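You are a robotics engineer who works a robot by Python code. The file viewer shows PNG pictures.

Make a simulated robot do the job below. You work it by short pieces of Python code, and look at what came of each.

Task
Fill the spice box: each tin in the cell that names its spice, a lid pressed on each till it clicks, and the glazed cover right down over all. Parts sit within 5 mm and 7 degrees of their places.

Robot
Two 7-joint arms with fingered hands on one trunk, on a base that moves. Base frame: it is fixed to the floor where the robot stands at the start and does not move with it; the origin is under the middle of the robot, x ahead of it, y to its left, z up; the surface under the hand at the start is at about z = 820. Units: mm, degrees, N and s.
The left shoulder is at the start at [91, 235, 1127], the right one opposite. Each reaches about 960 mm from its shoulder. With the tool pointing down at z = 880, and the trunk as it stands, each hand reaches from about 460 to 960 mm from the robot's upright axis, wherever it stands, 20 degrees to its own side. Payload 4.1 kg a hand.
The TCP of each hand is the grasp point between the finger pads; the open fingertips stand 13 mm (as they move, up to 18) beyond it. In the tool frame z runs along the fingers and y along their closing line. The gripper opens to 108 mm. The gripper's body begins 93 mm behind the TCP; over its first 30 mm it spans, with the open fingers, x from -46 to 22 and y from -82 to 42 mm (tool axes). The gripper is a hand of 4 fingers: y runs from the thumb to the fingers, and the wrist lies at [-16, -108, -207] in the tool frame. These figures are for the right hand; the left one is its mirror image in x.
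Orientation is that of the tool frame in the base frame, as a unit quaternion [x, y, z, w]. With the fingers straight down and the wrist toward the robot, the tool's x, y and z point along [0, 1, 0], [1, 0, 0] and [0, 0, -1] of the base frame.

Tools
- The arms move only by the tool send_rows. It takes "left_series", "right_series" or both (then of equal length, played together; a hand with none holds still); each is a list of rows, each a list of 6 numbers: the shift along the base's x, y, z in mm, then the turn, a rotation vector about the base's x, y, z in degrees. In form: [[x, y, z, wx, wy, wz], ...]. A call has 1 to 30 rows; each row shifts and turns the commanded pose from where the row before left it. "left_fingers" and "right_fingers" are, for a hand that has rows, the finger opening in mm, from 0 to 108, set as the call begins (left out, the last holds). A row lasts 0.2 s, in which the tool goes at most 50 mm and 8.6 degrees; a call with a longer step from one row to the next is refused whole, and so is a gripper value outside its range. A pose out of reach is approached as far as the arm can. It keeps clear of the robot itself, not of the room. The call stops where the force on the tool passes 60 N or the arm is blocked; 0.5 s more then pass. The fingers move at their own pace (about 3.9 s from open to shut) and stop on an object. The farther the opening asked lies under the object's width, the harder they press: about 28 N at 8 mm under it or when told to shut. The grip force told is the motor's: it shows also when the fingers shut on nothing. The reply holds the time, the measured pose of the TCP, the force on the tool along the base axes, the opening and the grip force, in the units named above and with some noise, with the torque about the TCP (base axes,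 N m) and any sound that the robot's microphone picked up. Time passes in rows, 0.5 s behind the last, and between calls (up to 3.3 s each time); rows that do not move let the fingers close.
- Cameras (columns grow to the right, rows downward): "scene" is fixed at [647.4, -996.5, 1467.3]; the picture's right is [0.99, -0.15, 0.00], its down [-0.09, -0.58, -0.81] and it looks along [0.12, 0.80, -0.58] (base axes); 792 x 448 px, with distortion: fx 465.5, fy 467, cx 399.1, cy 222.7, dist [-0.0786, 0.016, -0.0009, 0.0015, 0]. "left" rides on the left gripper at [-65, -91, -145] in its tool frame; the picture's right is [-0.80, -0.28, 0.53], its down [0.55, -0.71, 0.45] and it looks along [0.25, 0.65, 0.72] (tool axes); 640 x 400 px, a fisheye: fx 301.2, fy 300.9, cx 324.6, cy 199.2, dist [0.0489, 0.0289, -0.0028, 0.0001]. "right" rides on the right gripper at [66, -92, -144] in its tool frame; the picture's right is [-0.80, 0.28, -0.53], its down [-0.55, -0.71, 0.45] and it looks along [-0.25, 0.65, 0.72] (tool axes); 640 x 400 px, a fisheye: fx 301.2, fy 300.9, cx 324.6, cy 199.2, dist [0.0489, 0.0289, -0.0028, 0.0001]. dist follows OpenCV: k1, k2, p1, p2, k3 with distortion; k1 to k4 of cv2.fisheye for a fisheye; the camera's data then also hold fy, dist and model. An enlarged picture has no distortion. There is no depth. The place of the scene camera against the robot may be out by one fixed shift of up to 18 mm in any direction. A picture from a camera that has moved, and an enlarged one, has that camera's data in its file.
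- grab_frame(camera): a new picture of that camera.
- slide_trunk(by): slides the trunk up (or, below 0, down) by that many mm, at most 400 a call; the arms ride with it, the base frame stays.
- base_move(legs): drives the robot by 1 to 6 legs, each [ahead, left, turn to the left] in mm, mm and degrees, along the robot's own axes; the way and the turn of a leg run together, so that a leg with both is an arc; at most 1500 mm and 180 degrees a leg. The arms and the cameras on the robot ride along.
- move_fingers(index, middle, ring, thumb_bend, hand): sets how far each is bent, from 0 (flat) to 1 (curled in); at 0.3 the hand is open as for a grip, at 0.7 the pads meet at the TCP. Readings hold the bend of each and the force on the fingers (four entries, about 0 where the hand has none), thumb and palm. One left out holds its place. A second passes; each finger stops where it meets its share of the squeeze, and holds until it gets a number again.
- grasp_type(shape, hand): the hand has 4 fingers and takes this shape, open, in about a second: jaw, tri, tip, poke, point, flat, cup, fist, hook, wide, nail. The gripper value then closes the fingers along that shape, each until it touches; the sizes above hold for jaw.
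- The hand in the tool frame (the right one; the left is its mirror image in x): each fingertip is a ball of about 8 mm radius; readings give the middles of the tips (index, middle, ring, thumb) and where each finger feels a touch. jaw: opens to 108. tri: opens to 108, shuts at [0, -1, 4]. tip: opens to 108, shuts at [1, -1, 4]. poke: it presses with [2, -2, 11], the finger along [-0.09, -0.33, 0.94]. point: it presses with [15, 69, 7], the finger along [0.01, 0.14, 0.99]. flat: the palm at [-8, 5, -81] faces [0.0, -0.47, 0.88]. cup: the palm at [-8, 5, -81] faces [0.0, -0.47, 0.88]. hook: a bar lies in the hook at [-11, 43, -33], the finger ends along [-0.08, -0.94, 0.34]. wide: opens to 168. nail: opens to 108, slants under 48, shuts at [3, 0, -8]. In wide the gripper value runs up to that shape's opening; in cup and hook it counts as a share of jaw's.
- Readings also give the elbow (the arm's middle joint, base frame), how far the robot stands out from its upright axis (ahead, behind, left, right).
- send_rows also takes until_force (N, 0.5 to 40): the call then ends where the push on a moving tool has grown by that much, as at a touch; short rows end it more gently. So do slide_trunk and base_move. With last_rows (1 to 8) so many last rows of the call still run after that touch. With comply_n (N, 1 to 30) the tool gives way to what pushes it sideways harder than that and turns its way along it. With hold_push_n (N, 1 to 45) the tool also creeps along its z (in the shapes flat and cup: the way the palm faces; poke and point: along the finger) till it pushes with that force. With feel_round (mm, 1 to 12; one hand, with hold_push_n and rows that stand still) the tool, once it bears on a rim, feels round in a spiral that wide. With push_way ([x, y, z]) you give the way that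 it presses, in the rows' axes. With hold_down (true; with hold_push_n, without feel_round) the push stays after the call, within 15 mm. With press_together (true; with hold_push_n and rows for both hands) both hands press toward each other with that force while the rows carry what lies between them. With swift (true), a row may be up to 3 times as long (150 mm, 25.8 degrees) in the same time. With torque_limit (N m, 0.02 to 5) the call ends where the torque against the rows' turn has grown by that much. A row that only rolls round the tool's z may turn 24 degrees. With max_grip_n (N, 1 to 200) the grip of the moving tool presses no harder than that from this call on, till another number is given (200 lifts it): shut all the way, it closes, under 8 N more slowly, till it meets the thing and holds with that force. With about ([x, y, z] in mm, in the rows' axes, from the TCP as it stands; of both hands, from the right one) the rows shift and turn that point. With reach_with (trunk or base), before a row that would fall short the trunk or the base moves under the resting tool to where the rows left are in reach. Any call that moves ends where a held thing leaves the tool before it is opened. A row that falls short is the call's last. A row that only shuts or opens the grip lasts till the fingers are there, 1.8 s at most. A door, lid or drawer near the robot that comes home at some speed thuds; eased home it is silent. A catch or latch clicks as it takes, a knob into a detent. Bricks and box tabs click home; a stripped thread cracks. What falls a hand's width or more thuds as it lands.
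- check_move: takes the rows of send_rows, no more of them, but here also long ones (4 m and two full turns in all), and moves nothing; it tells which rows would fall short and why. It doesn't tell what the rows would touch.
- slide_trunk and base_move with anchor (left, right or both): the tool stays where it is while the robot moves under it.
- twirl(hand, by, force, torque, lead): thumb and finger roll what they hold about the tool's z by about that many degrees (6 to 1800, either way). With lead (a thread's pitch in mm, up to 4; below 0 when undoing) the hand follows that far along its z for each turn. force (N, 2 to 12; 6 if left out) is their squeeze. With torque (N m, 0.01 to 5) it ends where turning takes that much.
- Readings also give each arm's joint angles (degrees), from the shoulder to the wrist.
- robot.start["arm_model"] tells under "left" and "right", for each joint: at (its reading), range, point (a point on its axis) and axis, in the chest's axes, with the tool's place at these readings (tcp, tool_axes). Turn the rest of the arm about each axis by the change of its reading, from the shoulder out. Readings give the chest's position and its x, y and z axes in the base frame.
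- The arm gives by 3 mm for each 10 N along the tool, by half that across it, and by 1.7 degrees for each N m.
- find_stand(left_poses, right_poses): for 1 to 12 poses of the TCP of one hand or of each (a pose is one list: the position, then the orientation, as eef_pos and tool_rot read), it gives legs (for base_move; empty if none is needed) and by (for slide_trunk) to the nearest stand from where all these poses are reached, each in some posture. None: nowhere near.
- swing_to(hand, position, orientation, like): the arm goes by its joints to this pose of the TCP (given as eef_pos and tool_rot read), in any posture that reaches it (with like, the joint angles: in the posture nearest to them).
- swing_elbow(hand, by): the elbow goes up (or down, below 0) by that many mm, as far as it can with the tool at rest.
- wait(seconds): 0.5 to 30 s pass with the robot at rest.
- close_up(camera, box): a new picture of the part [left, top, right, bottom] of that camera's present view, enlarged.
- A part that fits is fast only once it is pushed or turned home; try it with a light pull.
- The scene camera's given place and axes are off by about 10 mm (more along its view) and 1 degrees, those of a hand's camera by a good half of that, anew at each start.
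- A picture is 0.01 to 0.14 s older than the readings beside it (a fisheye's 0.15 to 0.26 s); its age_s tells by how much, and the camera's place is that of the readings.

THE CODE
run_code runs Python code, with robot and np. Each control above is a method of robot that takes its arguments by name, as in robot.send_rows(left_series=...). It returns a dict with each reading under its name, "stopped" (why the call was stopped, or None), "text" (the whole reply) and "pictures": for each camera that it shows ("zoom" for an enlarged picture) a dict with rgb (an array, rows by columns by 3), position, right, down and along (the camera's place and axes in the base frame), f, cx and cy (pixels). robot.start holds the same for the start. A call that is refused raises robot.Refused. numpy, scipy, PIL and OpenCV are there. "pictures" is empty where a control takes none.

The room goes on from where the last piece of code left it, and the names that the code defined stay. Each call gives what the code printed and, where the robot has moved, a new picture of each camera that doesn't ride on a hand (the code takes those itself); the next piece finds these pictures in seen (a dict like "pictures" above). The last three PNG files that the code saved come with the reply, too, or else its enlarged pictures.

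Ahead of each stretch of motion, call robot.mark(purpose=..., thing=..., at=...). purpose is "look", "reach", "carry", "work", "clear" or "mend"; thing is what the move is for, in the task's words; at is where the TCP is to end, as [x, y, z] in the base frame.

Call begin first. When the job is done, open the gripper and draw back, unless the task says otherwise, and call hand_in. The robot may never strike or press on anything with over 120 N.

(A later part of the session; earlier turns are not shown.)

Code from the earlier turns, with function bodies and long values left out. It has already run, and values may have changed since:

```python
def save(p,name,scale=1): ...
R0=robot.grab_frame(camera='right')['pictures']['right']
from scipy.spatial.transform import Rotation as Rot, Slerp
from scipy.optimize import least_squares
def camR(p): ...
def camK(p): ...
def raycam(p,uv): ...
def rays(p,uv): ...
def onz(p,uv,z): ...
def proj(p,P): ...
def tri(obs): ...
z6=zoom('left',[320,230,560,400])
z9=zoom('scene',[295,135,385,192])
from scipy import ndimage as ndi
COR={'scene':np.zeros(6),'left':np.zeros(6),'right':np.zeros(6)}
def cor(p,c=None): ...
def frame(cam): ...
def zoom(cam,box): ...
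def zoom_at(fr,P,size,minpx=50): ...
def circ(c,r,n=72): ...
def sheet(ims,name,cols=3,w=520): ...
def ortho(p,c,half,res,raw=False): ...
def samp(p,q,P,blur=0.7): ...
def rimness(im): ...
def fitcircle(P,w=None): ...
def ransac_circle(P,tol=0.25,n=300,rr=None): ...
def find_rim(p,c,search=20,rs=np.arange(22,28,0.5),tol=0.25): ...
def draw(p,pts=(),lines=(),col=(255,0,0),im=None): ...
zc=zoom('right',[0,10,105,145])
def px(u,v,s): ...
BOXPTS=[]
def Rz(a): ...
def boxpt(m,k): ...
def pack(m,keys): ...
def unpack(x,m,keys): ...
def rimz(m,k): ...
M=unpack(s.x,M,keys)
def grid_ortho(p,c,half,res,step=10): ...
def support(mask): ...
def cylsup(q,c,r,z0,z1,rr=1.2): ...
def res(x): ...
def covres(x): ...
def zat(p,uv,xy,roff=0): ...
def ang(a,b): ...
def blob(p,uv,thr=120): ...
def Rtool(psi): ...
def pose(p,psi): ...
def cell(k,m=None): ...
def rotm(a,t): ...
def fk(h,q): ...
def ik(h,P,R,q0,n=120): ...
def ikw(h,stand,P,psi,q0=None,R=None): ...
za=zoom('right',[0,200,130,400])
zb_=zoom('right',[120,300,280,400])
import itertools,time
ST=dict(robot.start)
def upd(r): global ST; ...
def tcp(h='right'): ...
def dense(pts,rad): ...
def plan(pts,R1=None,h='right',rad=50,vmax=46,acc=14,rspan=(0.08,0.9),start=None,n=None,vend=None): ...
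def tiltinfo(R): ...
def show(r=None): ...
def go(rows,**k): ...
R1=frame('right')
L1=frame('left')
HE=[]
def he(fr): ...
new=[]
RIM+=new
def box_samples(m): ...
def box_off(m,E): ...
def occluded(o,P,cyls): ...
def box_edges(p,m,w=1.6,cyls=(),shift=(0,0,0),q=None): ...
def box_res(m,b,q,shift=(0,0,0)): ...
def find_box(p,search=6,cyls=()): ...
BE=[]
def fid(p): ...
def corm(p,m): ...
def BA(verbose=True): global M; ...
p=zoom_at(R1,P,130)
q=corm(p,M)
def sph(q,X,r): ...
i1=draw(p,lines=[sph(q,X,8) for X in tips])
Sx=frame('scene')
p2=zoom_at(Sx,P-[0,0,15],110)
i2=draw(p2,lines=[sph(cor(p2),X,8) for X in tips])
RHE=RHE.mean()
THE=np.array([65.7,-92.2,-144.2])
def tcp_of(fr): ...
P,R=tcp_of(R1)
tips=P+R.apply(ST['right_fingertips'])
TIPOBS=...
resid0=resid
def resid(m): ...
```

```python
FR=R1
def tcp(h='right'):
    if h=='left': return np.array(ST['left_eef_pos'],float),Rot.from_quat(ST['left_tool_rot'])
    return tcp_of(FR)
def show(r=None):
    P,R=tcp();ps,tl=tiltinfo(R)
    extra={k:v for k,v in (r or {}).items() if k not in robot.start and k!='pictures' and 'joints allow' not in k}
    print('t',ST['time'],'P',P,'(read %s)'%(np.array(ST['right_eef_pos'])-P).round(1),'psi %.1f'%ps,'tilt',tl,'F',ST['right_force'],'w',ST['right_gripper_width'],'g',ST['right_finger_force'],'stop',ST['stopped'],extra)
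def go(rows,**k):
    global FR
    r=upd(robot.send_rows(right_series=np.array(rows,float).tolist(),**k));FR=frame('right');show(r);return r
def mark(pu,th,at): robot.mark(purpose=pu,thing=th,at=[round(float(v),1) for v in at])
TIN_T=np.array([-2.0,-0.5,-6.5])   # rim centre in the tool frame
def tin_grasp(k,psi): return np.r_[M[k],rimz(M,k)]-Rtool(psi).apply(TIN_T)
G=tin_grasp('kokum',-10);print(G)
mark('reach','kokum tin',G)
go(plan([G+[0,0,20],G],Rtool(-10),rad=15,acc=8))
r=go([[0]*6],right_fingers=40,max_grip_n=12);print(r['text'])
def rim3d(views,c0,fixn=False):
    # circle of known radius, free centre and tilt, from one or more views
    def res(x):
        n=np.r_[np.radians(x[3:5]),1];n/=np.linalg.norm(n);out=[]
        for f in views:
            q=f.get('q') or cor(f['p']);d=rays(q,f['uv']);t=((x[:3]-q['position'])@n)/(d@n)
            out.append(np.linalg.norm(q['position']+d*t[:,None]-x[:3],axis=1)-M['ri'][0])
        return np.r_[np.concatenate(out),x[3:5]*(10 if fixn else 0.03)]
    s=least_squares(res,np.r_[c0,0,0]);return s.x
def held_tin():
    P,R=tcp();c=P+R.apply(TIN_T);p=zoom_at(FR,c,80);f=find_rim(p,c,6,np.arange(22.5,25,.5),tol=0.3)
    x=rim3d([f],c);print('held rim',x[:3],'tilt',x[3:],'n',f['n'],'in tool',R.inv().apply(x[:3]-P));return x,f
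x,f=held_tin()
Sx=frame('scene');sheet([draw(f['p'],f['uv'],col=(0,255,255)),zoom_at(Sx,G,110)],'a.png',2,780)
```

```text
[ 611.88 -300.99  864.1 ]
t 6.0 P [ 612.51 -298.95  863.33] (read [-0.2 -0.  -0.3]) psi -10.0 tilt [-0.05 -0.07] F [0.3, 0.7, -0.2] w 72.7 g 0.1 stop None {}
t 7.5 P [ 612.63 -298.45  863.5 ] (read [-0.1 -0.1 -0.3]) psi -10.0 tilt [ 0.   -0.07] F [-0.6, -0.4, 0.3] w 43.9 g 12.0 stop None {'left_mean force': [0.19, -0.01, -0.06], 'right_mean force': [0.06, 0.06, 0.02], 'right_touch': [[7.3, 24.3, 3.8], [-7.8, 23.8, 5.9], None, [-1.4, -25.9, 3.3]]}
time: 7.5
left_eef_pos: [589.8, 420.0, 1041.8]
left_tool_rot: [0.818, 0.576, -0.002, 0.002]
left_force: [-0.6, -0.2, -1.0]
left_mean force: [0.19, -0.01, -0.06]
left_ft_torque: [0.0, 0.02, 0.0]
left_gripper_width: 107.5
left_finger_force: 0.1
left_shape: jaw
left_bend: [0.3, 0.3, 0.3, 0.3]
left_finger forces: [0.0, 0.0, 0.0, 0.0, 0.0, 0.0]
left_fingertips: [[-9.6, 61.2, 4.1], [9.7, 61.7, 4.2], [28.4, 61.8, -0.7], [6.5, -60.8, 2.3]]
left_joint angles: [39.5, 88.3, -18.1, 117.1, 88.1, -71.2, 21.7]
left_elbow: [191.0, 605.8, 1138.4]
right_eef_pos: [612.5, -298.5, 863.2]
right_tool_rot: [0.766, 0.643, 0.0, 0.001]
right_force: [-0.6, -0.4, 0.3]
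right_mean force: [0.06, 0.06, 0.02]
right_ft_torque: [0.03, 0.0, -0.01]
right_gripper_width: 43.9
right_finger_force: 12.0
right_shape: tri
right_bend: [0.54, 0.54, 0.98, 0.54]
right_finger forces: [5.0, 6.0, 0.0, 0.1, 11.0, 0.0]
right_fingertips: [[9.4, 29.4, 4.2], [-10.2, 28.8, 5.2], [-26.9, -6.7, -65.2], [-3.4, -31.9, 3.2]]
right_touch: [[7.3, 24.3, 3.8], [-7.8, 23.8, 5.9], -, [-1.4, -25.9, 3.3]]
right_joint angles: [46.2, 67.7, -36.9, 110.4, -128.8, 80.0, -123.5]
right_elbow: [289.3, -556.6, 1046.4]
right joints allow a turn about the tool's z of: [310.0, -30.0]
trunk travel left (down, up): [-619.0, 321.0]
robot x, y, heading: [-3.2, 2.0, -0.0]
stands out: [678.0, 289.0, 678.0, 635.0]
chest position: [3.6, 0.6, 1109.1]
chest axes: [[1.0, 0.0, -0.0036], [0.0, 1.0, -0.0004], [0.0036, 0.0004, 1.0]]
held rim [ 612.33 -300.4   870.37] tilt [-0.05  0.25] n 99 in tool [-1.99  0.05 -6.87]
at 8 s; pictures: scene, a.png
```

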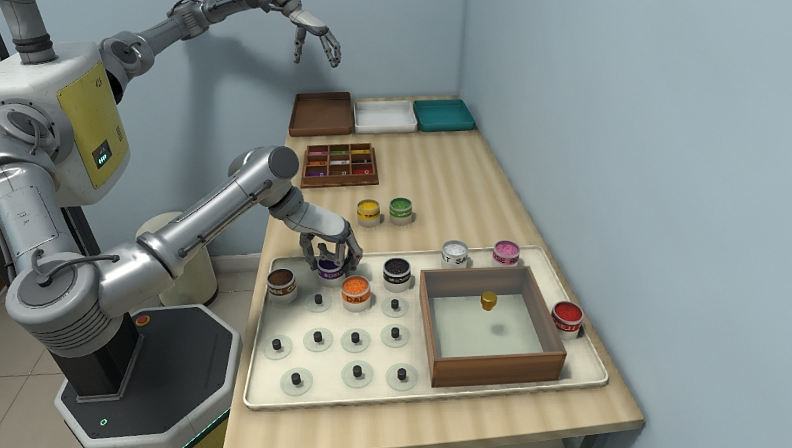

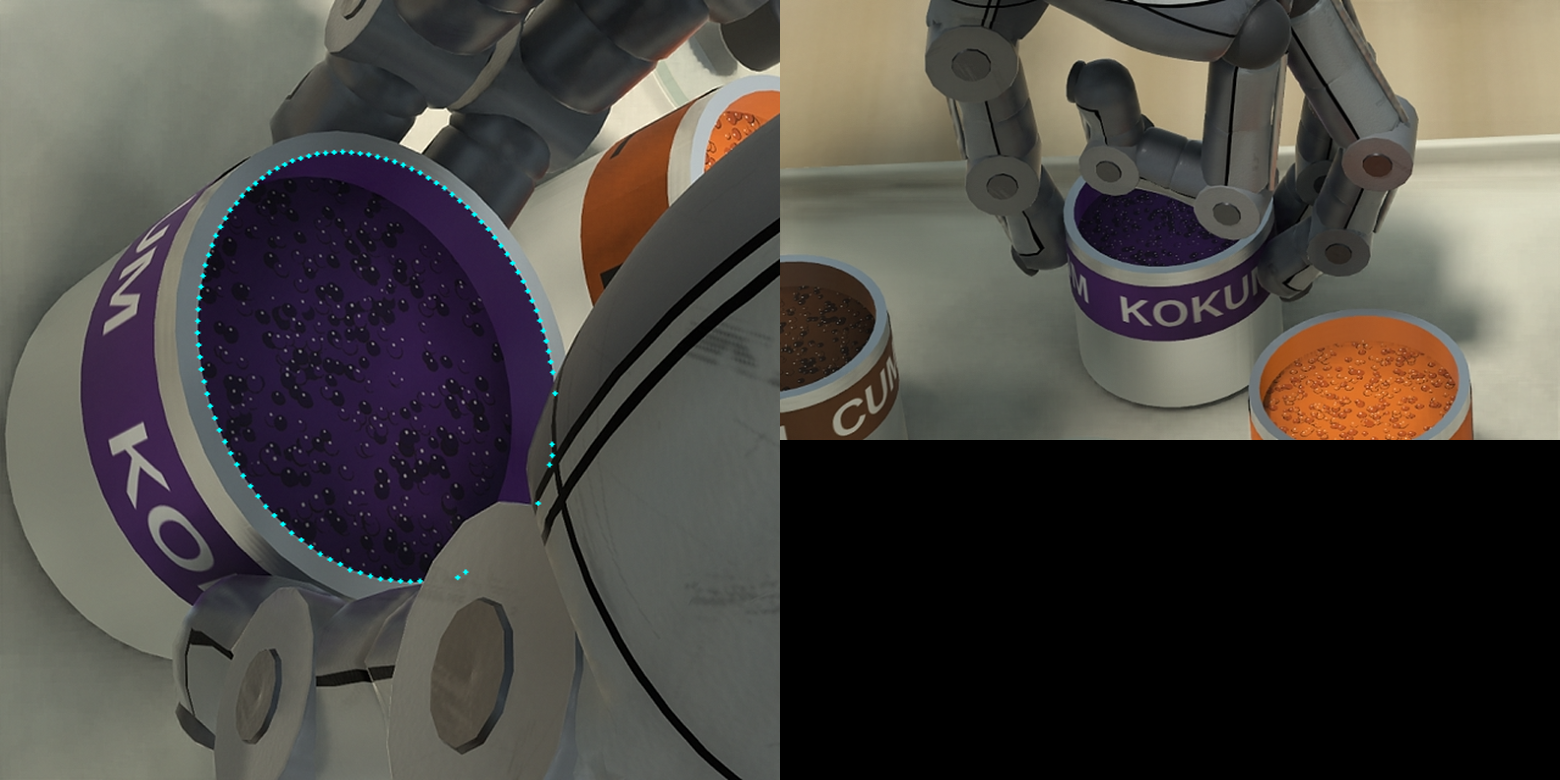

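```python
def tin_in_tool(x):
    P,R=tcp();return R.inv().apply(x[:3]-P)
def zfloor(): return M['zt'][0]+M['bdim'][2]
def tin_place(k,T,psi=43): return np.r_[cell(k),zfloor()+M['H'][0]]-Rtool(psi).apply(T)
def add_rims(fr,ks,ims=None):
    for k in ks:
        c=np.r_[M[k],rimz(M,k)];uv=proj(cor(fr),c)[0]
        if not(15<uv[0]<625 and 12<uv[1]<388): continue
        p=zoom_at(fr,c,75)
        try: f=find_rim(p,c,6,np.arange(22.5,25,.5))
        except Exception as e: continue
        f['name']=k;print('  ',fr['cam'],k,f['c'][:2]-M[k],round(f['r'],2),f['n'])
        if f['n']>85: RIM.append(f)
add_rims(FR,['mustard','turmeric','cardamom','salt'])
T=tin_in_tool(x);D=tin_place('kokum',T);P,R=tcp();print(D)
mark('carry','kokum tin',D)
go(plan([P+[0,0,75],D+[0,0,72],D+[0,0,29]],Rtool(43),rad=[45,40],rspan=(0.1,0.88)))
print(ST['right_joint angles'],ST['chest position'])
x,f=held_tin()
FR=frame('right');show()
cyl=[(x[0],x[1],x[2]-45,x[2],28)]
pb=zoom_at(FR,np.r_[M['box'][:2],848],260);b=find_box(pb,5,cyl);print(b['shift'],b['n'],'cell',cell('kokum'))
FL=frame('left');pl=zoom_at(FL,np.r_[M['box'][:2],848],280);bl=find_box(pl,5,cyl);print(bl['shift'],bl['n'])
sheet([FR,draw(pb,b['uv'],col=(0,255,255)),draw(pl,bl['uv'],col=(0,255,255)),zoom_at(Sx,D,130)],'a.png',2,780)
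```

```text
right mustard [0.53 2.49] 23.3 76
   right turmeric [0.79 1.51] 23.27 118
   right salt [0.26 2.3 ] 23.32 111
[575.88 102.61 866.67]
t 11.6 P [576.1  101.97 896.75] (read [-1.  -2.2 -1.5]) psi 43.1 tilt [-0.4   0.14] F [0.3, -0.3, -0.6] w 44.4 g 11.7 stop None {'right_touch': [[8.1, 24.1, 4.1], [-8.0, 24.3, 5.6], None, [-2.3, -26.0, 2.3]]}
[69.1, 26.7, -50.6, 96.7, -124.6, 77.2, -148.6] [5.5, 2.0, 1112.3]
held rim [577.41 100.2  903.49] tilt [ 1.26 -0.56] n 87 in tool [-2.14 -0.27 -6.75]
t 11.6 P [576.1  101.97 896.75] (read [-1.  -2.2 -1.5]) psi 43.1 tilt [-0.4   0.14] F [0.3, -0.3, -0.6] w 44.4 g 11.7 stop None {}
[3.34 2.36 0.01] 171 cell [577.27 101.19]
[-0.76  1.51  0.  ] 244
at 12 s; pictures: scene, a.png
```

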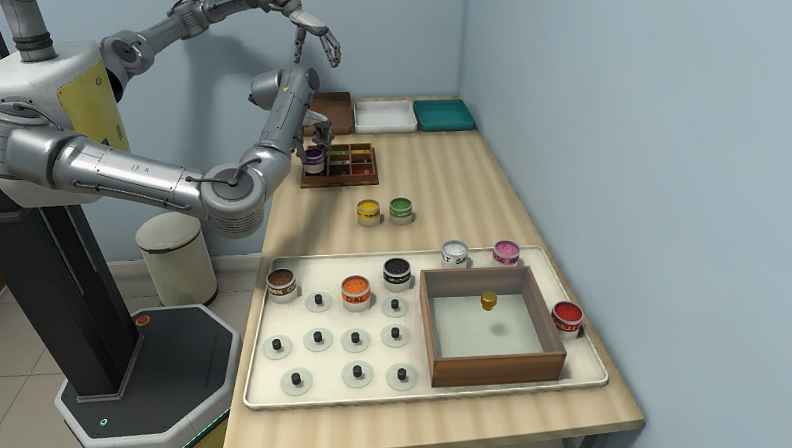

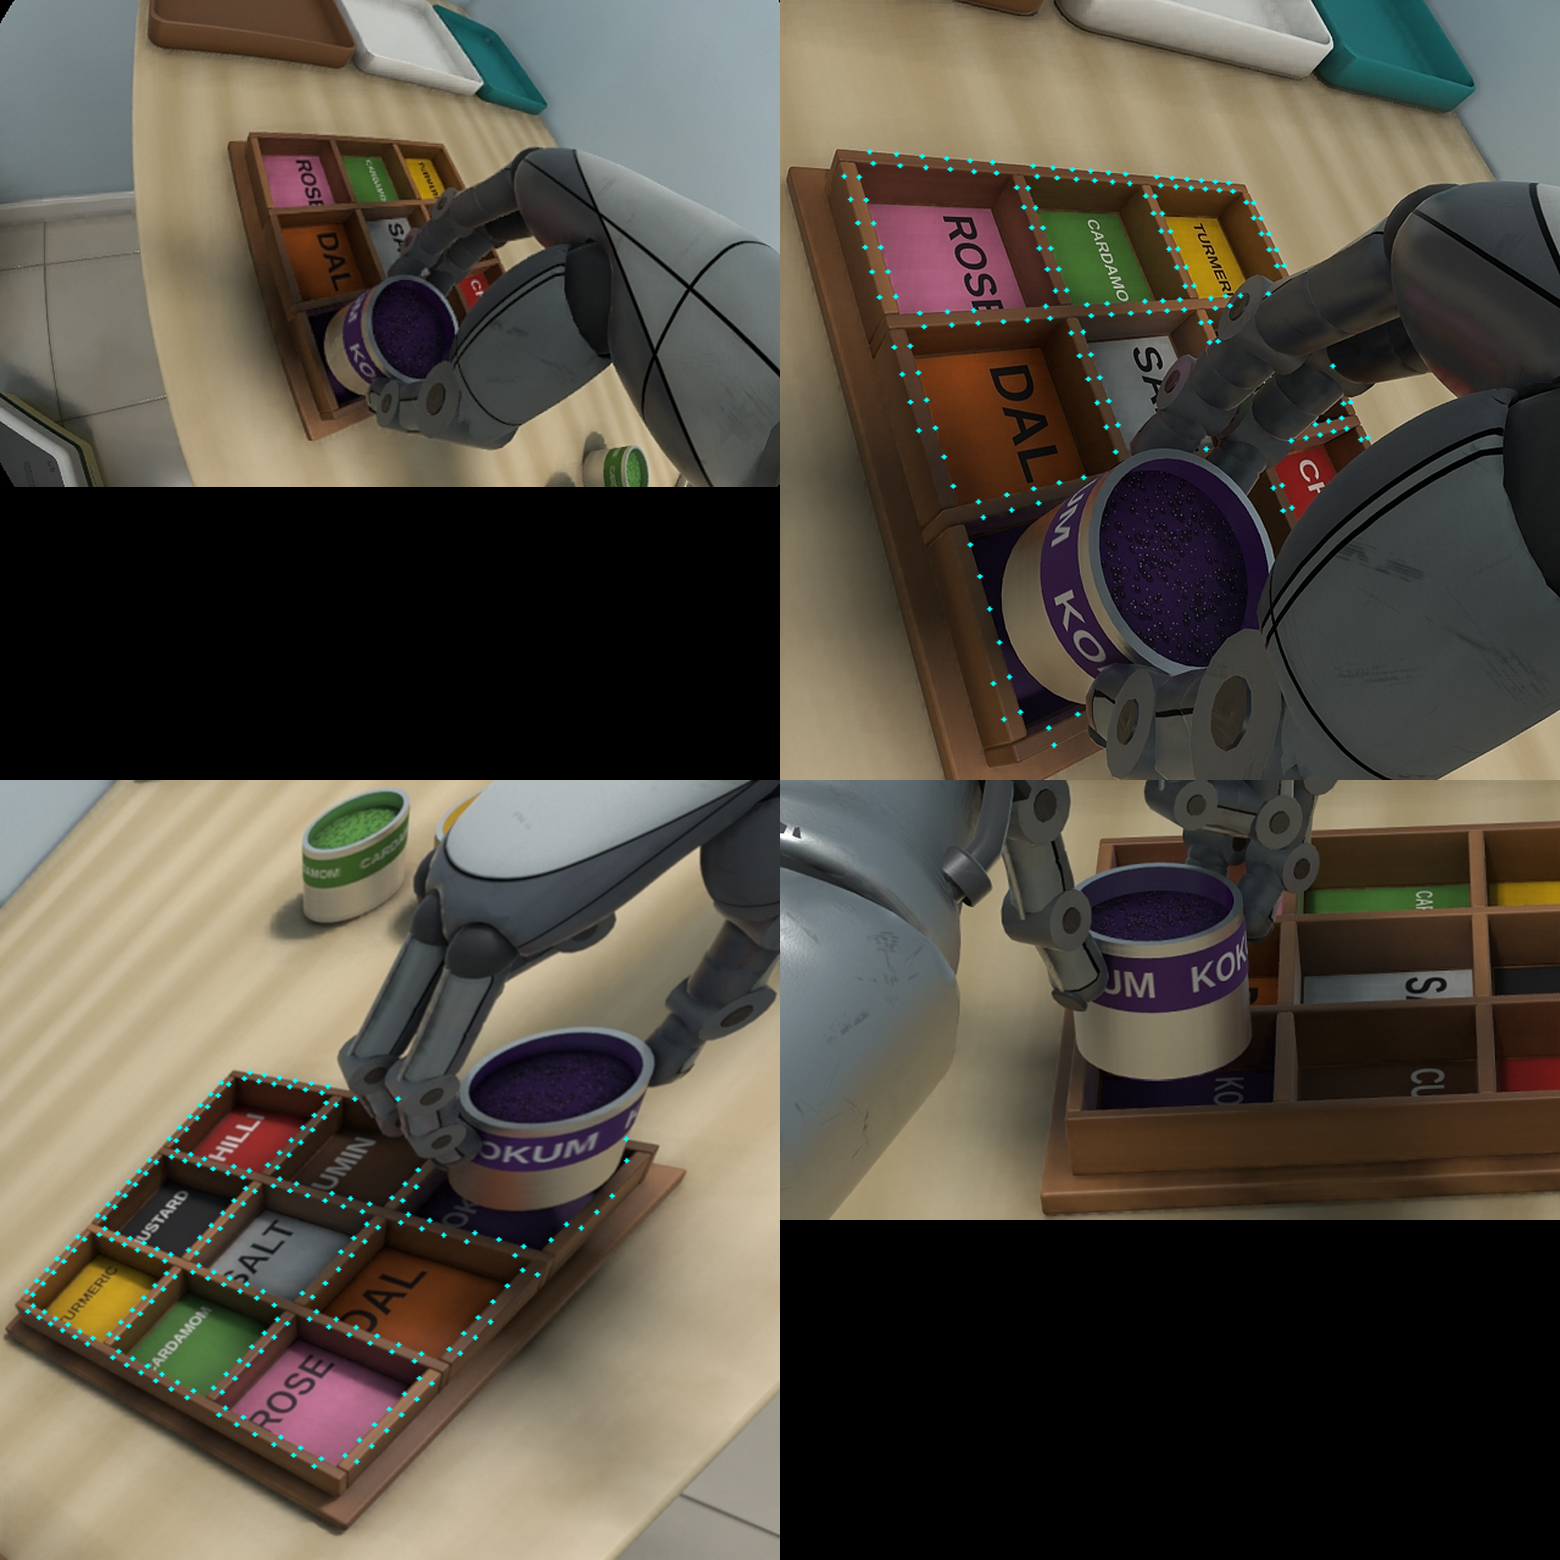

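```python
r_=robot.grab_frame(camera='right');print({k:v for k,v in r_.items() if k!='pictures'},r_['pictures']['right']['position'],FR['position'],r_['pictures']['right']['age_s'])
def register(b,cyls=(),sig=(3,0.15)):
    p=b['p'];c0=COR[p['cam']];x=np.zeros(6)
    for it in range(3):
        s=least_squares(lambda x:np.r_[box_res(M,b,cor(p,c0+x))/0.3,x/np.repeat(sig,3)],x,loss='linear' if it==0 else 'cauchy',x_scale='jac');x=s.x
        if it<2: b=box_edges(p,M,1.0,cyls,q=cor(p,c0+x))
    k=np.abs(s.fun[:-6])<2
    b={**b,'E':b['E'][k],'uv':b['uv'][k],'n':int(k.sum())}
    print('  reg',p['cam'],'dpos',camR(p)@x[:3],'drot',camR(p)@x[3:],b['n'],'rms %.2f'%(np.std(s.fun[:-6][k])*0.3))
    return c0+x,b
cr,b=register(b,cyl);cl,bl=register(bl,cyl)
f['q']=cor(f['p'],cr);print('right',rim3d([f],x[:3]))
fl=find_rim(zoom_at(FL,x[:3],80),x[:3],6,np.arange(22.5,25,.5),0.4);fl['q']=cor(fl['p'],cl);print('left',rim3d([fl],x[:3]),fl['n'])
fs=find_rim(zoom_at(Sx,x[:3],80,30),x[:3],6,np.arange(22.5,25,.5),0.4);print('scene',rim3d([fs],x[:3]),fs['n'])
print('left+scene',rim3d([fl,fs],x[:3]));print('all',rim3d([f,fl,fs],x[:3]),cell('kokum'))
bs=find_box(zoom('scene',[295,135,385,192]),3,cyl);print(bs['shift'],bs['n'])
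```

```text
{'stopped': None, 'text': 'taken', 'taken': ''} [ 464.9   86.6 1041.7] [ 464.9   86.6 1041.7] 0.25
  reg right dpos [-3.72 -2.61  0.71] drot [-0.04  0.02  0.01] 169 rms 0.14
  reg left dpos [-0.23 -0.36  0.71] drot [-0.08 -0.06  0.02] 245 rms 0.18
right [573.65  97.51 904.16   1.29  -0.52]
left [573.85  97.48 903.33   1.37  -0.96] 99
scene [575.2   74.98 914.33   0.56  -0.41] 90
left+scene [573.94  97.35 903.19   0.93  -1.1 ]
all [574.07  97.42 903.22   0.99  -1.08] [577.27 101.19]
[ 0.18  0.09 -0.1 ] 201
at 12 s; pictures: 114_zoom.png, 115_zoom.png, 116_zoom.png
```

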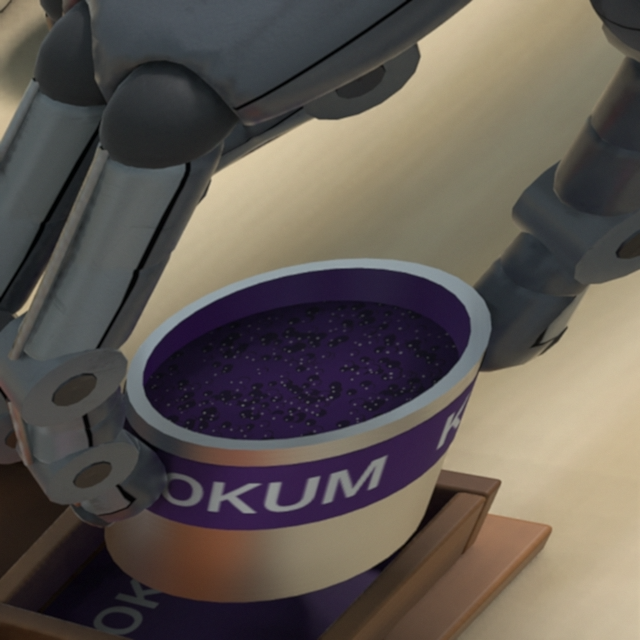

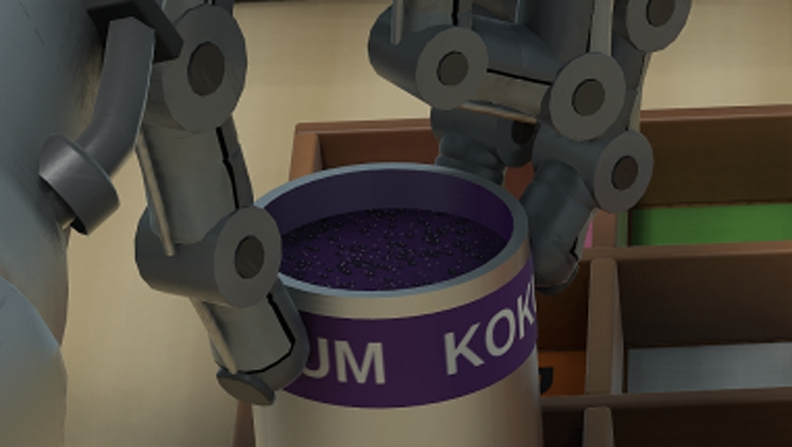

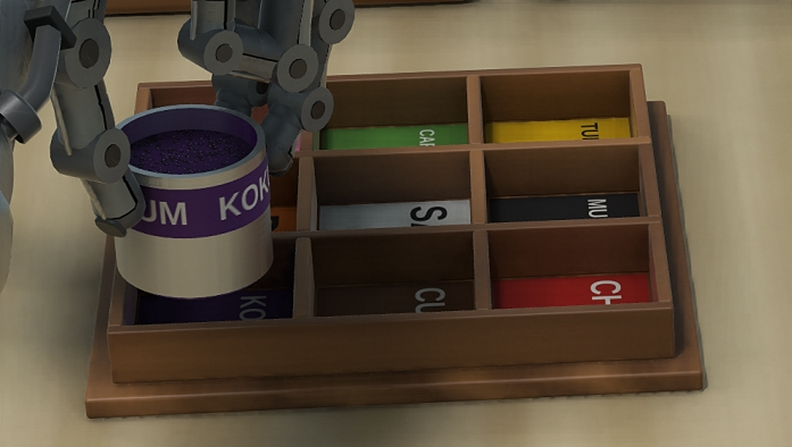

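```python
BE.append(b)
def lower_rows(d,first=5,step=5):
    # sideways correction within the first mm, then straight down, easing out
    rows=[[d[0]*.6,d[1]*.6,-first*.3,0,0,0],[d[0]*.4,d[1]*.4,-first*.7,0,0,0]]
    rest=-d[2]-first-4;n=max(1,int(np.ceil(rest/step)))
    return rows+[[0,0,-rest/n,0,0,0]]*n+[[0,0,-2.6,0,0,0],[0,0,-1.4,0,0,0]]
x=rim3d([f,fl,fs],x[:3]);mid=x[:2]-np.radians(x[3:5])*36
d=np.r_[cell('kokum')-mid,zfloor()+M['H'][0]-x[2]-1.0];print(d)
r=go(lower_rows(d),until_force=5)
x,f=held_tin();cyl=[(x[0],x[1],x[2]-45,x[2],28)]
pb=zoom_at(FR,np.r_[M['box'][:2],848],260);b=find_box(pb,6,cyl);cr,b=register(b,cyl);f['q']=cor(f['p'],cr);print('right',rim3d([f],x[:3]),cell('kokum'))
sheet([zoom_at(Sx,D,130),zoom_at(frame('left'),D,130)],'a.png',2,700)
```

```text
[  3.82   3.09 -30.68]
t 13.9 P [577.82 106.58 867.34] (read [-0.2 -1.5 -0.7]) psi 43.1 tilt [-0.07 -0.07] F [-0.7, 0.1, 2.2] w 44.3 g 12.4 stop None {'right_touch': [[8.4, 24.9, 3.8], [-7.9, 24.0, 3.9], None, [-2.3, -25.6, 2.9]]}
held rim [578.97 104.93 874.09] tilt [ 0.04 -0.06] n 101 in tool [-1.99 -0.3  -6.76]
  reg right dpos [-1.87 -3.53  0.7 ] drot [ 0.01 -0.08 -0.07] 168 rms 0.15
right [577.28 101.3  874.94  -0.04  -0.07] [577.27 101.19]
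at 14 s; pictures: scene, a.png
```

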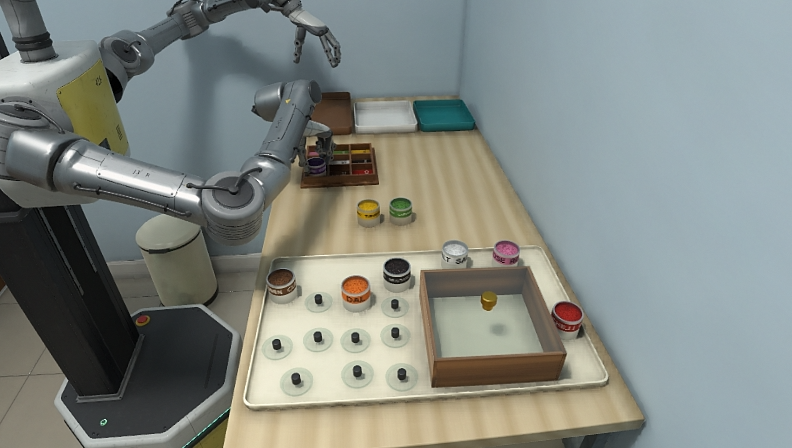

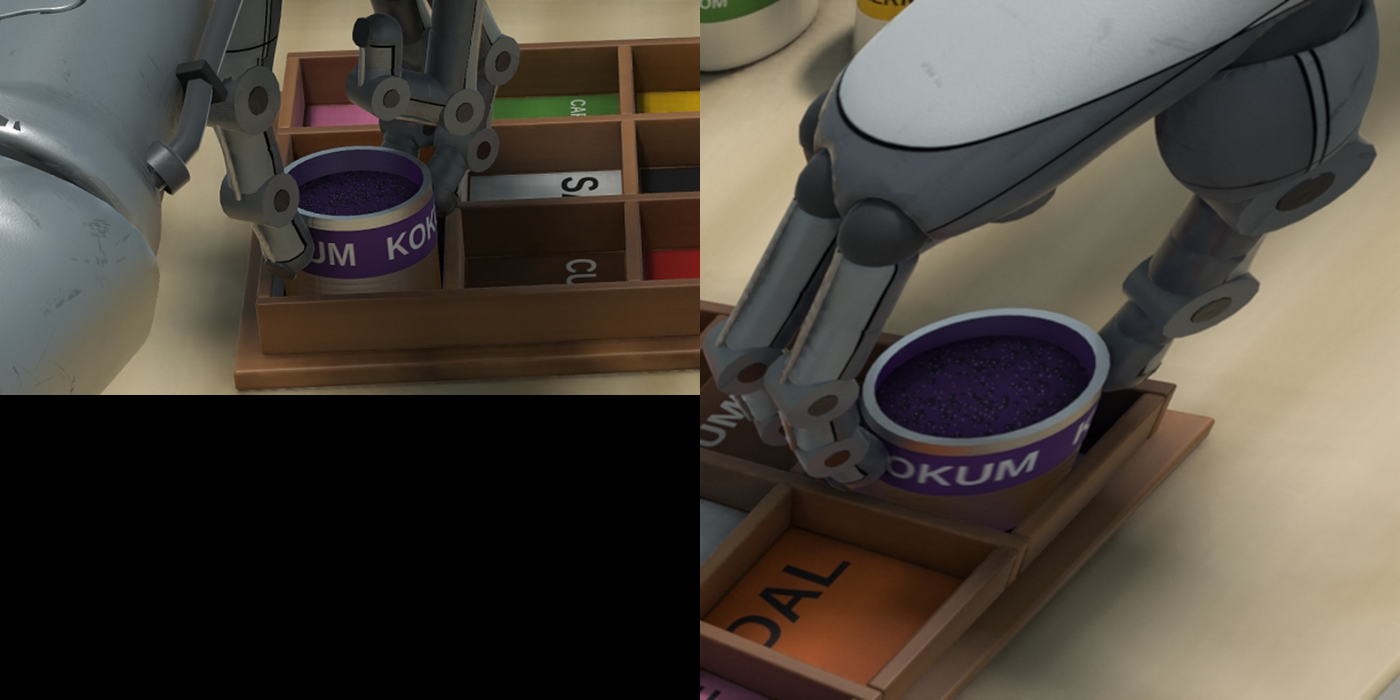

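```python
BE.append(b)
def true_tcp(fr,c):
    # TCP from a registered frame
    R=camR(fr);P,Rt=tcp_of(fr);c0=COR['right']
    q0=cor(fr,c0);q1=cor(fr,c)
    return q1['position']+camR(q1)@camR(q0).T@(P-q0['position'])
EST=true_tcp(FR,cr)+[0,0,-1.0];RC=Rtool(43);print(EST)
PLACED={'kokum':rim3d([f],x[:3])[:3]};ZRIM=874.6
def go(rows,**k):
    global FR,EST,RC
    rows=np.array(rows,float);p0=np.array(ST['right_eef_pos'])
    r=upd(robot.send_rows(right_series=rows.tolist(),**k));FR=frame('right')
    if r['stopped'] or 'hold_push_n' in k or 'comply_n' in k:
        EST=EST+np.array(ST['right_eef_pos'])-p0
        if np.abs(rows[:,3:]).sum()>1: RC=tcp()[1]
    else:
        EST=EST+rows[:,:3].sum(0)
        for w in rows[:,3:]: RC=Rot.from_rotvec(w,degrees=True)*RC
    show(r);return r
def move(pts,R1=None,rad=45,bias=(0,0,0),pk={},**k):
    global EST
    pts=[np.array(p,float) for p in pts];bias=np.array(bias,float)
    pts=[p+(bias if i>=len(pts)-2 and (i>0 or len(pts)==1) else 0) for i,p in enumerate(pts)]
    rows=plan(pts,R1,rad=rad,start=(EST,RC),**pk)
    assert len(rows)<=30,len(rows)
    t=robot.check_move(right_series=rows)['text']
    assert t.startswith('every row is in reach'),t
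    r=go(rows,**k)
    assert not r['stopped'],r['stopped']
    EST=EST-bias;return r
BIAS=np.array([3.,1,-1.3])
TIN_T=np.array([-2.0,-0.1,-6.6])
def cyls(): return [(p[0],p[1],p[2]-45,p[2],27.5) for p in PLACED.values()]
def release(name,w=60):
    mark('clear',name,EST);go([[0]*6],right_fingers=w)
def pick_tin(k,psi,ztr=925):
    G=tin_grasp(k,psi);mark('reach',k+' tin',G)
    move([[*EST[:2],ztr],[*G[:2],ztr],G],Rtool(psi),rad=[35,35],bias=-BIAS,right_fingers=68,pk=dict(rspan=(0.1,0.88)))
    grip_tin(k)
def grip_tin(k):
    r=go([[0]*6],right_fingers=38,max_grip_n=12)
    assert 41<r['right_gripper_width']<48 and r['right_finger_force']>8
def look_box(held=True):
    global EST
    cy=cyls()
    if held: x,f=held_tin();cy=cy+[(x[0],x[1],x[2]-45,x[2],28)]
    pb=zoom_at(FR,np.r_[M['box'][:2],848],260);b=find_box(pb,6,cy);cr,b=register(b,cy)
    t=true_tcp(FR,cr);print('  true',t,'true-EST',t-EST)
    ims=[draw(pb,b['uv'],col=(0,255,255))]
    f['q']=cor(f['p'],cr);xr=rim3d([f],x[:3]);print('  right',xr)
    FL=frame('left');pl=zoom_at(FL,np.r_[M['box'][:2],848],280);bl=find_box(pl,6,cy);cl,bl=register(bl,cy);ims.append(draw(pl,bl['uv'],col=(0,255,255)))
    V=[f]
    try:
        fl=find_rim(zoom_at(FL,xr[:3],80),xr[:3],6,np.arange(22.5,25,.5),0.4);fl['q']=cor(fl['p'],cl);print('  left',rim3d([fl],xr[:3]),fl['n'])
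        if fl['n']>55: V.append(fl)
    except Exception as e: print('left',e)
    try:
        fs=find_rim(zoom_at(Sx,xr[:3],80,30),xr[:3],6,np.arange(22.5,25,.5),0.4);print('  scene',fs['c'],fs['r'],fs['n']);ims.append(draw(fs['p'],fs['uv']))
        if fs['n']>55: V.append(fs)
    except Exception as e: print('scene',e)
    xa=rim3d(V,xr[:3]);print('  all',xa,len(V))
    sheet(ims,'a.png',3,520)
    EST=t+(xa[:3]-xr[:3]);return xa,b
def carry_tin(k,ztr=945):
    x,f=held_tin();T=tin_in_tool(x);D=np.r_[cell(k),ZRIM]-Rtool(43).apply(T)
    mark('carry',k+' tin',D)
    move([[*EST[:2],ztr],[*D[:2],ztr],D+[0,0,27]],Rtool(43),rad=[35,28],bias=BIAS,pk=dict(rspan=(0.1,0.88)))
    print(ST['right_joint angles'])
    xa,b=look_box();print('cell',cell(k));return xa,b
release('kokum tin');pick_tin('cumin',-10)
add_rims(FR,['mustard','turmeric','cardamom','salt'])
xa,b=carry_tin('cumin')
```

```text
[576.14 102.95 867.18]
t 15.3 P [579.25 105.55 866.71] (read [-1.2 -1.5 -1. ]) psi 43.1 tilt [-0.1   0.03] F [0.1, -0.4, -0.7] w 59.7 g 0.1 stop None {'left_mean force': [0.0, -0.06, 0.03], 'right_mean force': [-0.06, 0.1, 0.61]}
t 19.2 P [ 518.42 -332.63  863.96] (read [-1.2 -1.1 -1.7]) psi -10.0 tilt [-0.01  0.09] F [0.0, -0.3, 0.5] w 66.9 g 0.0 stop None {}
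t 20.5 P [ 518.62 -332.4   864.55] (read [-1.2 -1.1 -1.7]) psi -10.0 tilt [0.08 0.11] F [0.9, 0.1, 0.1] w 45.2 g 12.2 stop None {'left_mean force': [0.09, 0.01, 0.04], 'right_mean force': [0.23, 0.15, 0.02], 'right_touch': [[8.3, 25.1, 4.0], [-7.7, 25.5, 3.8], None, [-2.1, -25.5, 2.8]]}
   right mustard [2.35 0.71] 23.46 120
held rim [ 520.05 -334.82  870.41] tilt [-0.06  0.16] n 104 in tool [-2.13  1.84 -5.86]
t 24.8 P [639.26 103.33 893.88] (read [-1.8 -1.6 -1.2]) psi 43.2 tilt [-0.21 -0.05] F [-0.4, 0.2, -0.3] w 44.8 g 11.9 stop None {'right_touch': [[7.8, 24.9, 4.8], [-8.0, 24.9, 4.1], None, [-2.3, -24.8, 2.9]]}
[70.2, 24.6, -49.4, 83.8, -122.6, 72.5, -158.6]
held rim [641.35 102.41 899.72] tilt [-0.08  0.71] n 102 in tool [-2.09  0.88 -5.85]
  reg right dpos [-3.36 -3.37  0.59] drot [ 0.03 -0.08 -0.14] 202 rms 0.18
  true [636.09  99.78 894.61] true-EST [ 0.72  0.12 -1.13]
  right [638.18  98.85 900.45  -0.15   0.68]
  reg left dpos [ 0.07 -0.9   0.76] drot [-0.04 -0.03  0.03] 222 rms 0.18
  left [638.25  98.54 900.02  -0.12   0.68] 120
  scene [638.42  99.12 900.45] 22.94335138812395 97
  all [638.1   98.97 900.5   -0.14   0.72] 3
cell [638.16  99.36]
at 25 s; pictures: scene, a.png
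```

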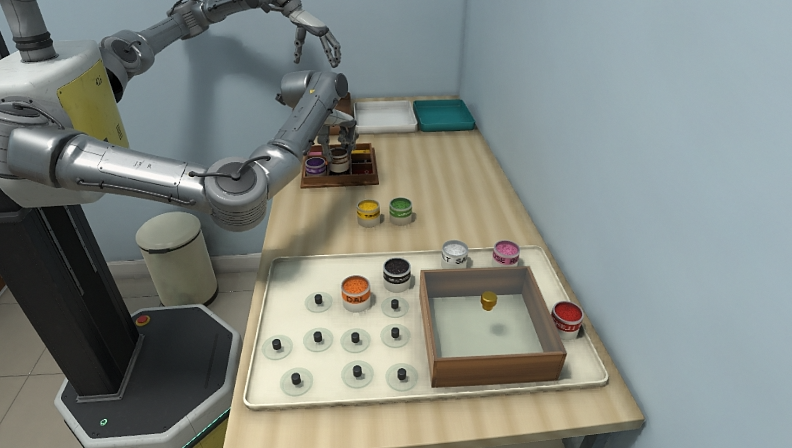

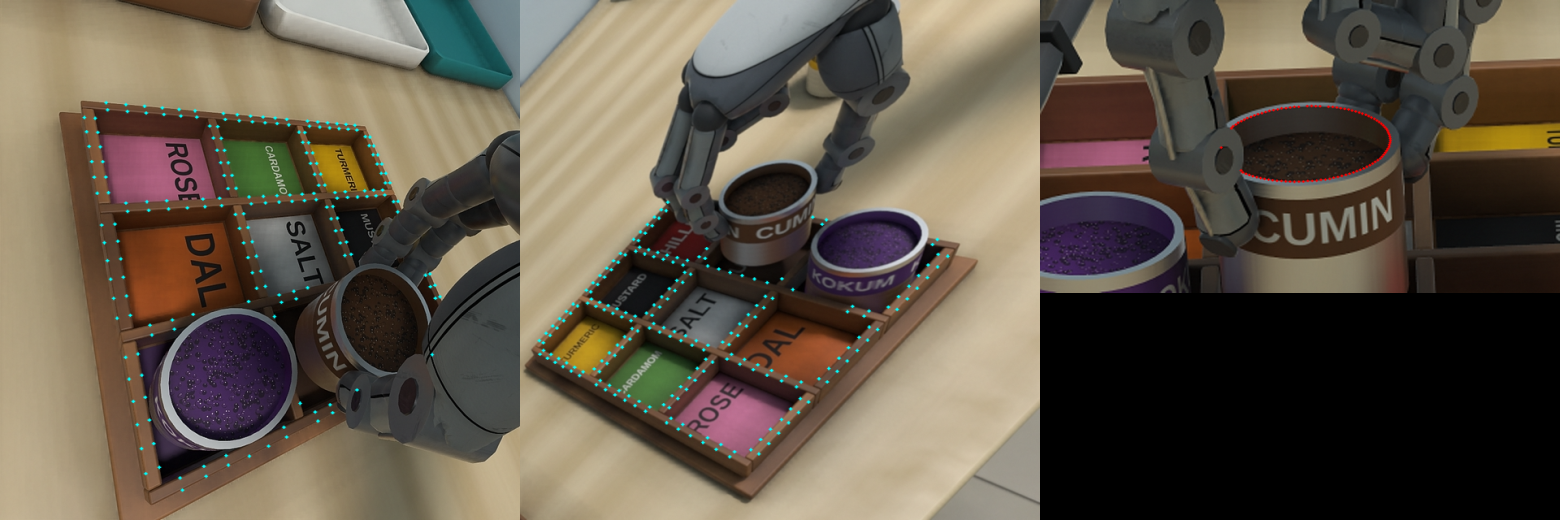

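```python
def set_tin(k,xa):
    global EST
    mid=xa[:2]-np.radians(xa[3:5])*36
    d=np.r_[cell(k)-mid,ZRIM-xa[2]-1.6];print('d',d);assert np.abs(d[:2]).max()<7
    r=go(lower_rows(d,first=4),until_force=5)
    xb,b=look_box();PLACED[k]=xb[:3];print('placed',k,xb[:2]-cell(k),xb[2:])
    assert abs(xb[2]-ZRIM)<1.3
    EST=EST+[0,0,-0.8]
BE.append(b)
set_tin('cumin',xa);release('cumin tin');pick_tin('dal',-10)
add_rims(FR,['mustard','turmeric','cardamom','salt'])
xa,b=carry_tin('dal',952)
```

```text
d [ -0.03   0.84 -27.5 ]
t 26.9 P [639.87 103.3  868.01] (read [-1.6  0.1 -2.3]) psi 43.1 tilt [-0.06  0.07] F [-0.7, 0.6, 2.1] w 43.9 g 11.8 stop None {'right_touch': [[8.4, 24.8, 5.5], [-7.2, 25.7, 4.9], None, [-2.2, -24.6, 2.9]]}
held rim [641.9  102.55 873.82] tilt [0.22 0.23] n 99 in tool [-1.92  0.97 -5.81]
  reg right dpos [-3.86 -2.61  0.93] drot [-0.   -0.   -0.02] 189 rms 0.17
  true [636.02 100.64 868.95] true-EST [ 0.03 -0.09  1.79]
  right [638.05  99.9  874.76   0.22   0.23]
  reg left dpos [-0.24 -0.71  0.85] drot [-0.07 -0.06  0.05] 205 rms 0.20
  left [637.9   99.73 874.55   0.29   0.13] 120
  scene [637.98  99.83 874.76] 23.281857076990864 101
  all [637.94  99.9  874.73   0.19   0.13] 3
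placed cumin [-0.23  0.54] [874.73   0.19   0.13]
t 28.3 P [639.33 103.47 866.62] (read [-1.8 -0.8 -1.2]) psi 43.2 tilt [-0.26  0.09] F [0.4, 0.2, -0.2] w 59.9 g 0.0 stop None {'left_mean force': [-0.01, 0.08, -0.12], 'right_mean force': [0.16, 0.03, 0.74]}
t 32.4 P [ 655.62 -371.04  863.4 ] (read [-1.4  0.8 -1.5]) psi -9.9 tilt [-0.09  0.13] F [0.3, -0.1, -0.5] w 68.1 g 0.0 stop None {}
t 33.9 P [ 655.6  -371.23  863.1 ] (read [-1.5  0.8 -1.5]) psi -9.9 tilt [-0.08  0.06] F [-0.6, 0.1, 0.1] w 44.3 g 11.8 stop None {'left_mean force': [0.01, 0.16, -0.01], 'right_mean force': [0.13, 0.02, 0.19], 'right_touch': [[7.9, 23.7, 3.8], [-8.2, 24.4, 5.2], None, [-2.5, -26.5, 2.6]]}
   right mustard [ 2.15 -0.43] 23.35 119
   right salt [ 2.47 -0.36] 23.44 109
held rim [ 655.33 -373.22  870.25] tilt [-0.01 -0.15] n 101 in tool [-2.    0.06 -7.16]
t 38.6 P [580.02 166.04 893.79] (read [-1.2  0.6 -2.1]) psi 42.9 tilt [-0.22  0.05] F [0.4, 0.7, -0.1] w 43.0 g 12.5 stop None {'right_touch': [[8.0, 23.8, 5.1], [-8.8, 24.4, 4.5], None, [-3.3, -25.6, 3.7]]}
[72.6, 18.1, -52.5, 88.2, -127.8, 76.4, -147.2]
held rim [581.15 164.36 900.81] tilt [0.06 0.39] n 99 in tool [-1.97 -0.33 -7.02]
  reg right dpos [-2.87 -1.86 -0.1 ] drot [-0.09 -0.04 -0.04] 110 rms 0.18
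  true [577.26 163.87 893.76] true-EST [-0.43  0.37 -0.69]
  right [578.38 162.21 900.78   0.02   0.48]
  reg left dpos [-0.32 -0.35  0.27] drot [-0.12 -0.08  0.06] 180 rms 0.19
  left [578.37 161.92 900.05   0.05   0.38] 120
  scene [578.83 162.11 900.78] 23.194568536944182 98
  all [578.42 162.34 900.64  -0.05   0.24] 3
cell [579.09 162.08]
at 39 s; pictures: scene, a.png
```

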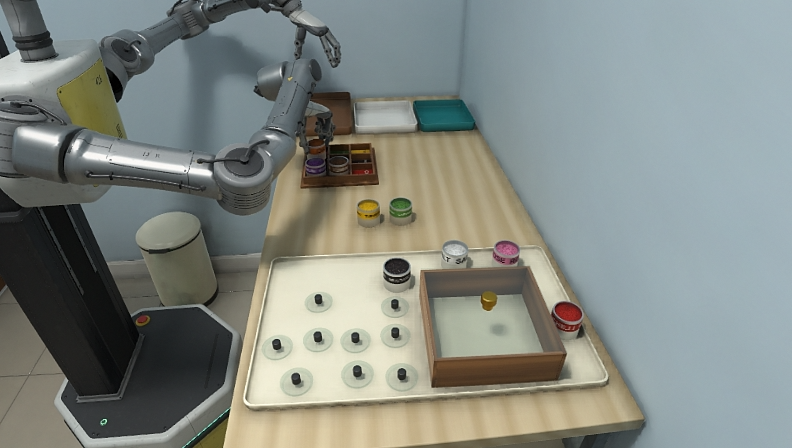

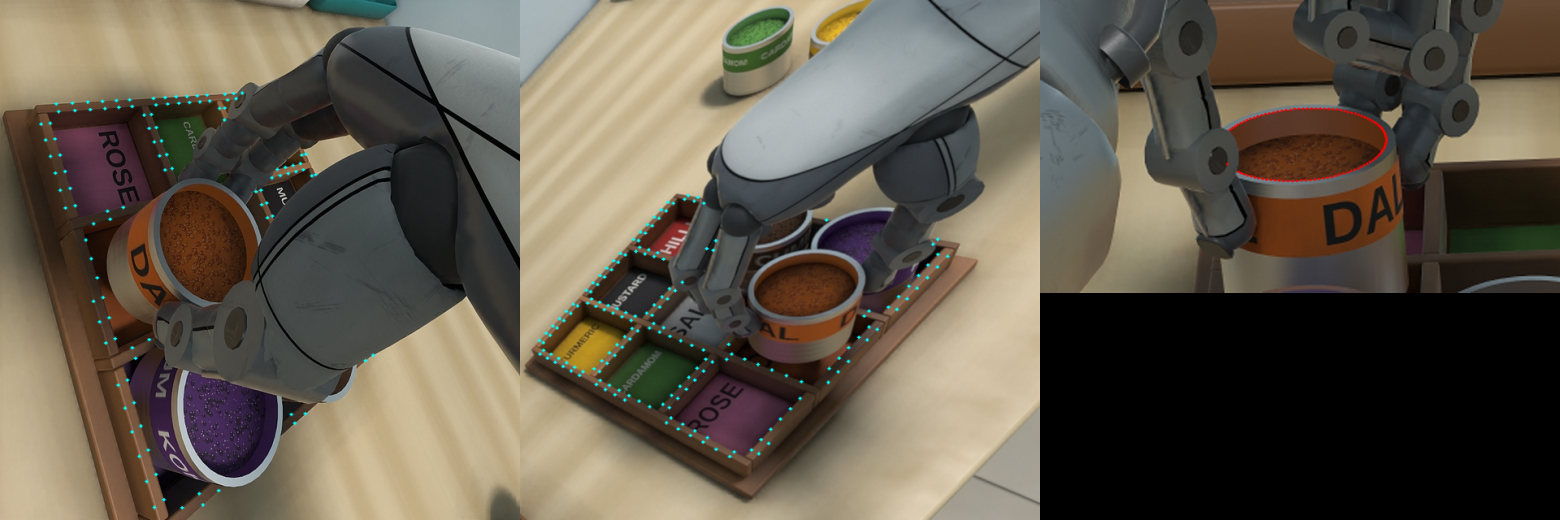

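```python
BE.append(b)
set_tin('dal',xa);release('dal tin')
for z in (0,100,200,300,450): print(z,onz(cor(zb_),[(0,133),(443,362)],z).round().tolist())
print('base',onz(cor(za),[(205,181),(306,215),(312,315),(297,345)],150).round().tolist())
tests=[('turC',[*cell('turmeric'),865],[43]),('roseC',[*cell('rose'),865],[43]),('chiC',[*cell('chilli'),865],[43]),('chi',[*M['chilli'],862],[-72]),('chi up',[*M['chilli'],965],[-72]),('rose',[*M['rose'],862],[-5]),('salt',[*M['salt'],862],[-15]),('must',[*M['mustard'],862],[-50]),('tur',[*M['turmeric'],862],[20])]
for st in [(115,-110,28),(130,-80,22),(140,-70,18)]:
    print(st, 'left',ikw('left',st,[590,420,1040],-20,q0=ST['left_joint angles'])[0].round())
    for n,P,pss in tests:
      for ps in pss:
        q,e,mg,el=ikw('right',st,P,ps,q0=[70,50,-60,100,-115,65,-120]);print('  ',n,ps,q.round(),round(e),round(mg),el.round())
sheet([frame('left')],'b.png',1,1200)
```

```text
d [  0.65  -0.1  -27.64]
t 40.7 P [580.65 165.3  866.65] (read [ 0.5 -0.1 -1.4]) psi 42.9 tilt [-0.08  0.03] F [0.3, -0.6, 2.5] w 43.6 g 11.6 stop None {'right_touch': [[8.4, 23.4, 4.0], [-7.9, 24.2, 4.1], None, [-3.2, -26.9, 3.3]]}
held rim [581.83 163.57 873.88] tilt [ 0.1  -0.01] n 100 in tool [-2.05 -0.32 -7.23]
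  reg right dpos [-2.21 -2.17  0.9 ] drot [ 0.04  0.03 -0.03] 108 rms 0.18
  true [578.37 163.15 867.49] true-EST [ 0.43 -0.75  1.51]
  right [579.55 161.42 874.72   0.13  -0.05]
  reg left dpos [-0.41 -0.64  0.28] drot [-0.11 -0.11  0.04] 166 rms 0.18
  left [579.23 161.59 874.48   0.1    0.02] 120
  scene [579.47 161.41 874.72] 23.38095422432922 101
  all [579.41 161.59 874.62   0.01  -0.06] 3
placed dal [ 0.32 -0.49] [874.62   0.01  -0.06]
t 42.2 P [581.01 165.51 865.86] (read [-0.4  0.6 -0.8]) psi 43.0 tilt [-0.17 -0.05] F [0.4, -0.4, 0.3] w 60.4 g 0.1 stop None {'left_mean force': [0.11, -0.11, 0.09], 'right_mean force': [-0.04, 0.06, 1.17]}
0 [[502.0, -62.0, 0.0], [477.0, -607.0, 0.0]]
100 [[495.0, -80.0, 100.0], [472.0, -582.0, 100.0]]
200 [[488.0, -98.0, 200.0], [467.0, -556.0, 200.0]]
300 [[482.0, -117.0, 300.0], [463.0, -531.0, 300.0]]
450 [[472.0, -144.0, 450.0], [456.0, -494.0, 450.0]]
base [[278.0, 71.0, 150.0], [281.0, -125.0, 150.0], [148.0, -263.0, 150.0], [107.0, -274.0, 150.0]]
Traceback (most recent call last):
  File "code25", line 8, in <module>
    print(st, 'left',ikw('left',st,[590,420,1040],-20,q0=ST['left_joint angles'])[0].round())
                     ~~~^^^^^^^^^^^^^^^^^^^^^^^^^^^^^^^^^^^^^^^^^^^^^^^^^^^^^^^^^
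  File "code11", line 30, in ikw
    x,y,a,dz=stand;B=Rz(a);o=np.array([x,y,1113+dz])+B@[7.8,-3.8,0]
    ^^^^^^^^
ValueError: not enough values to unpack (expected 4, got 3)
at 42 s; pictures: scene, a.png
```

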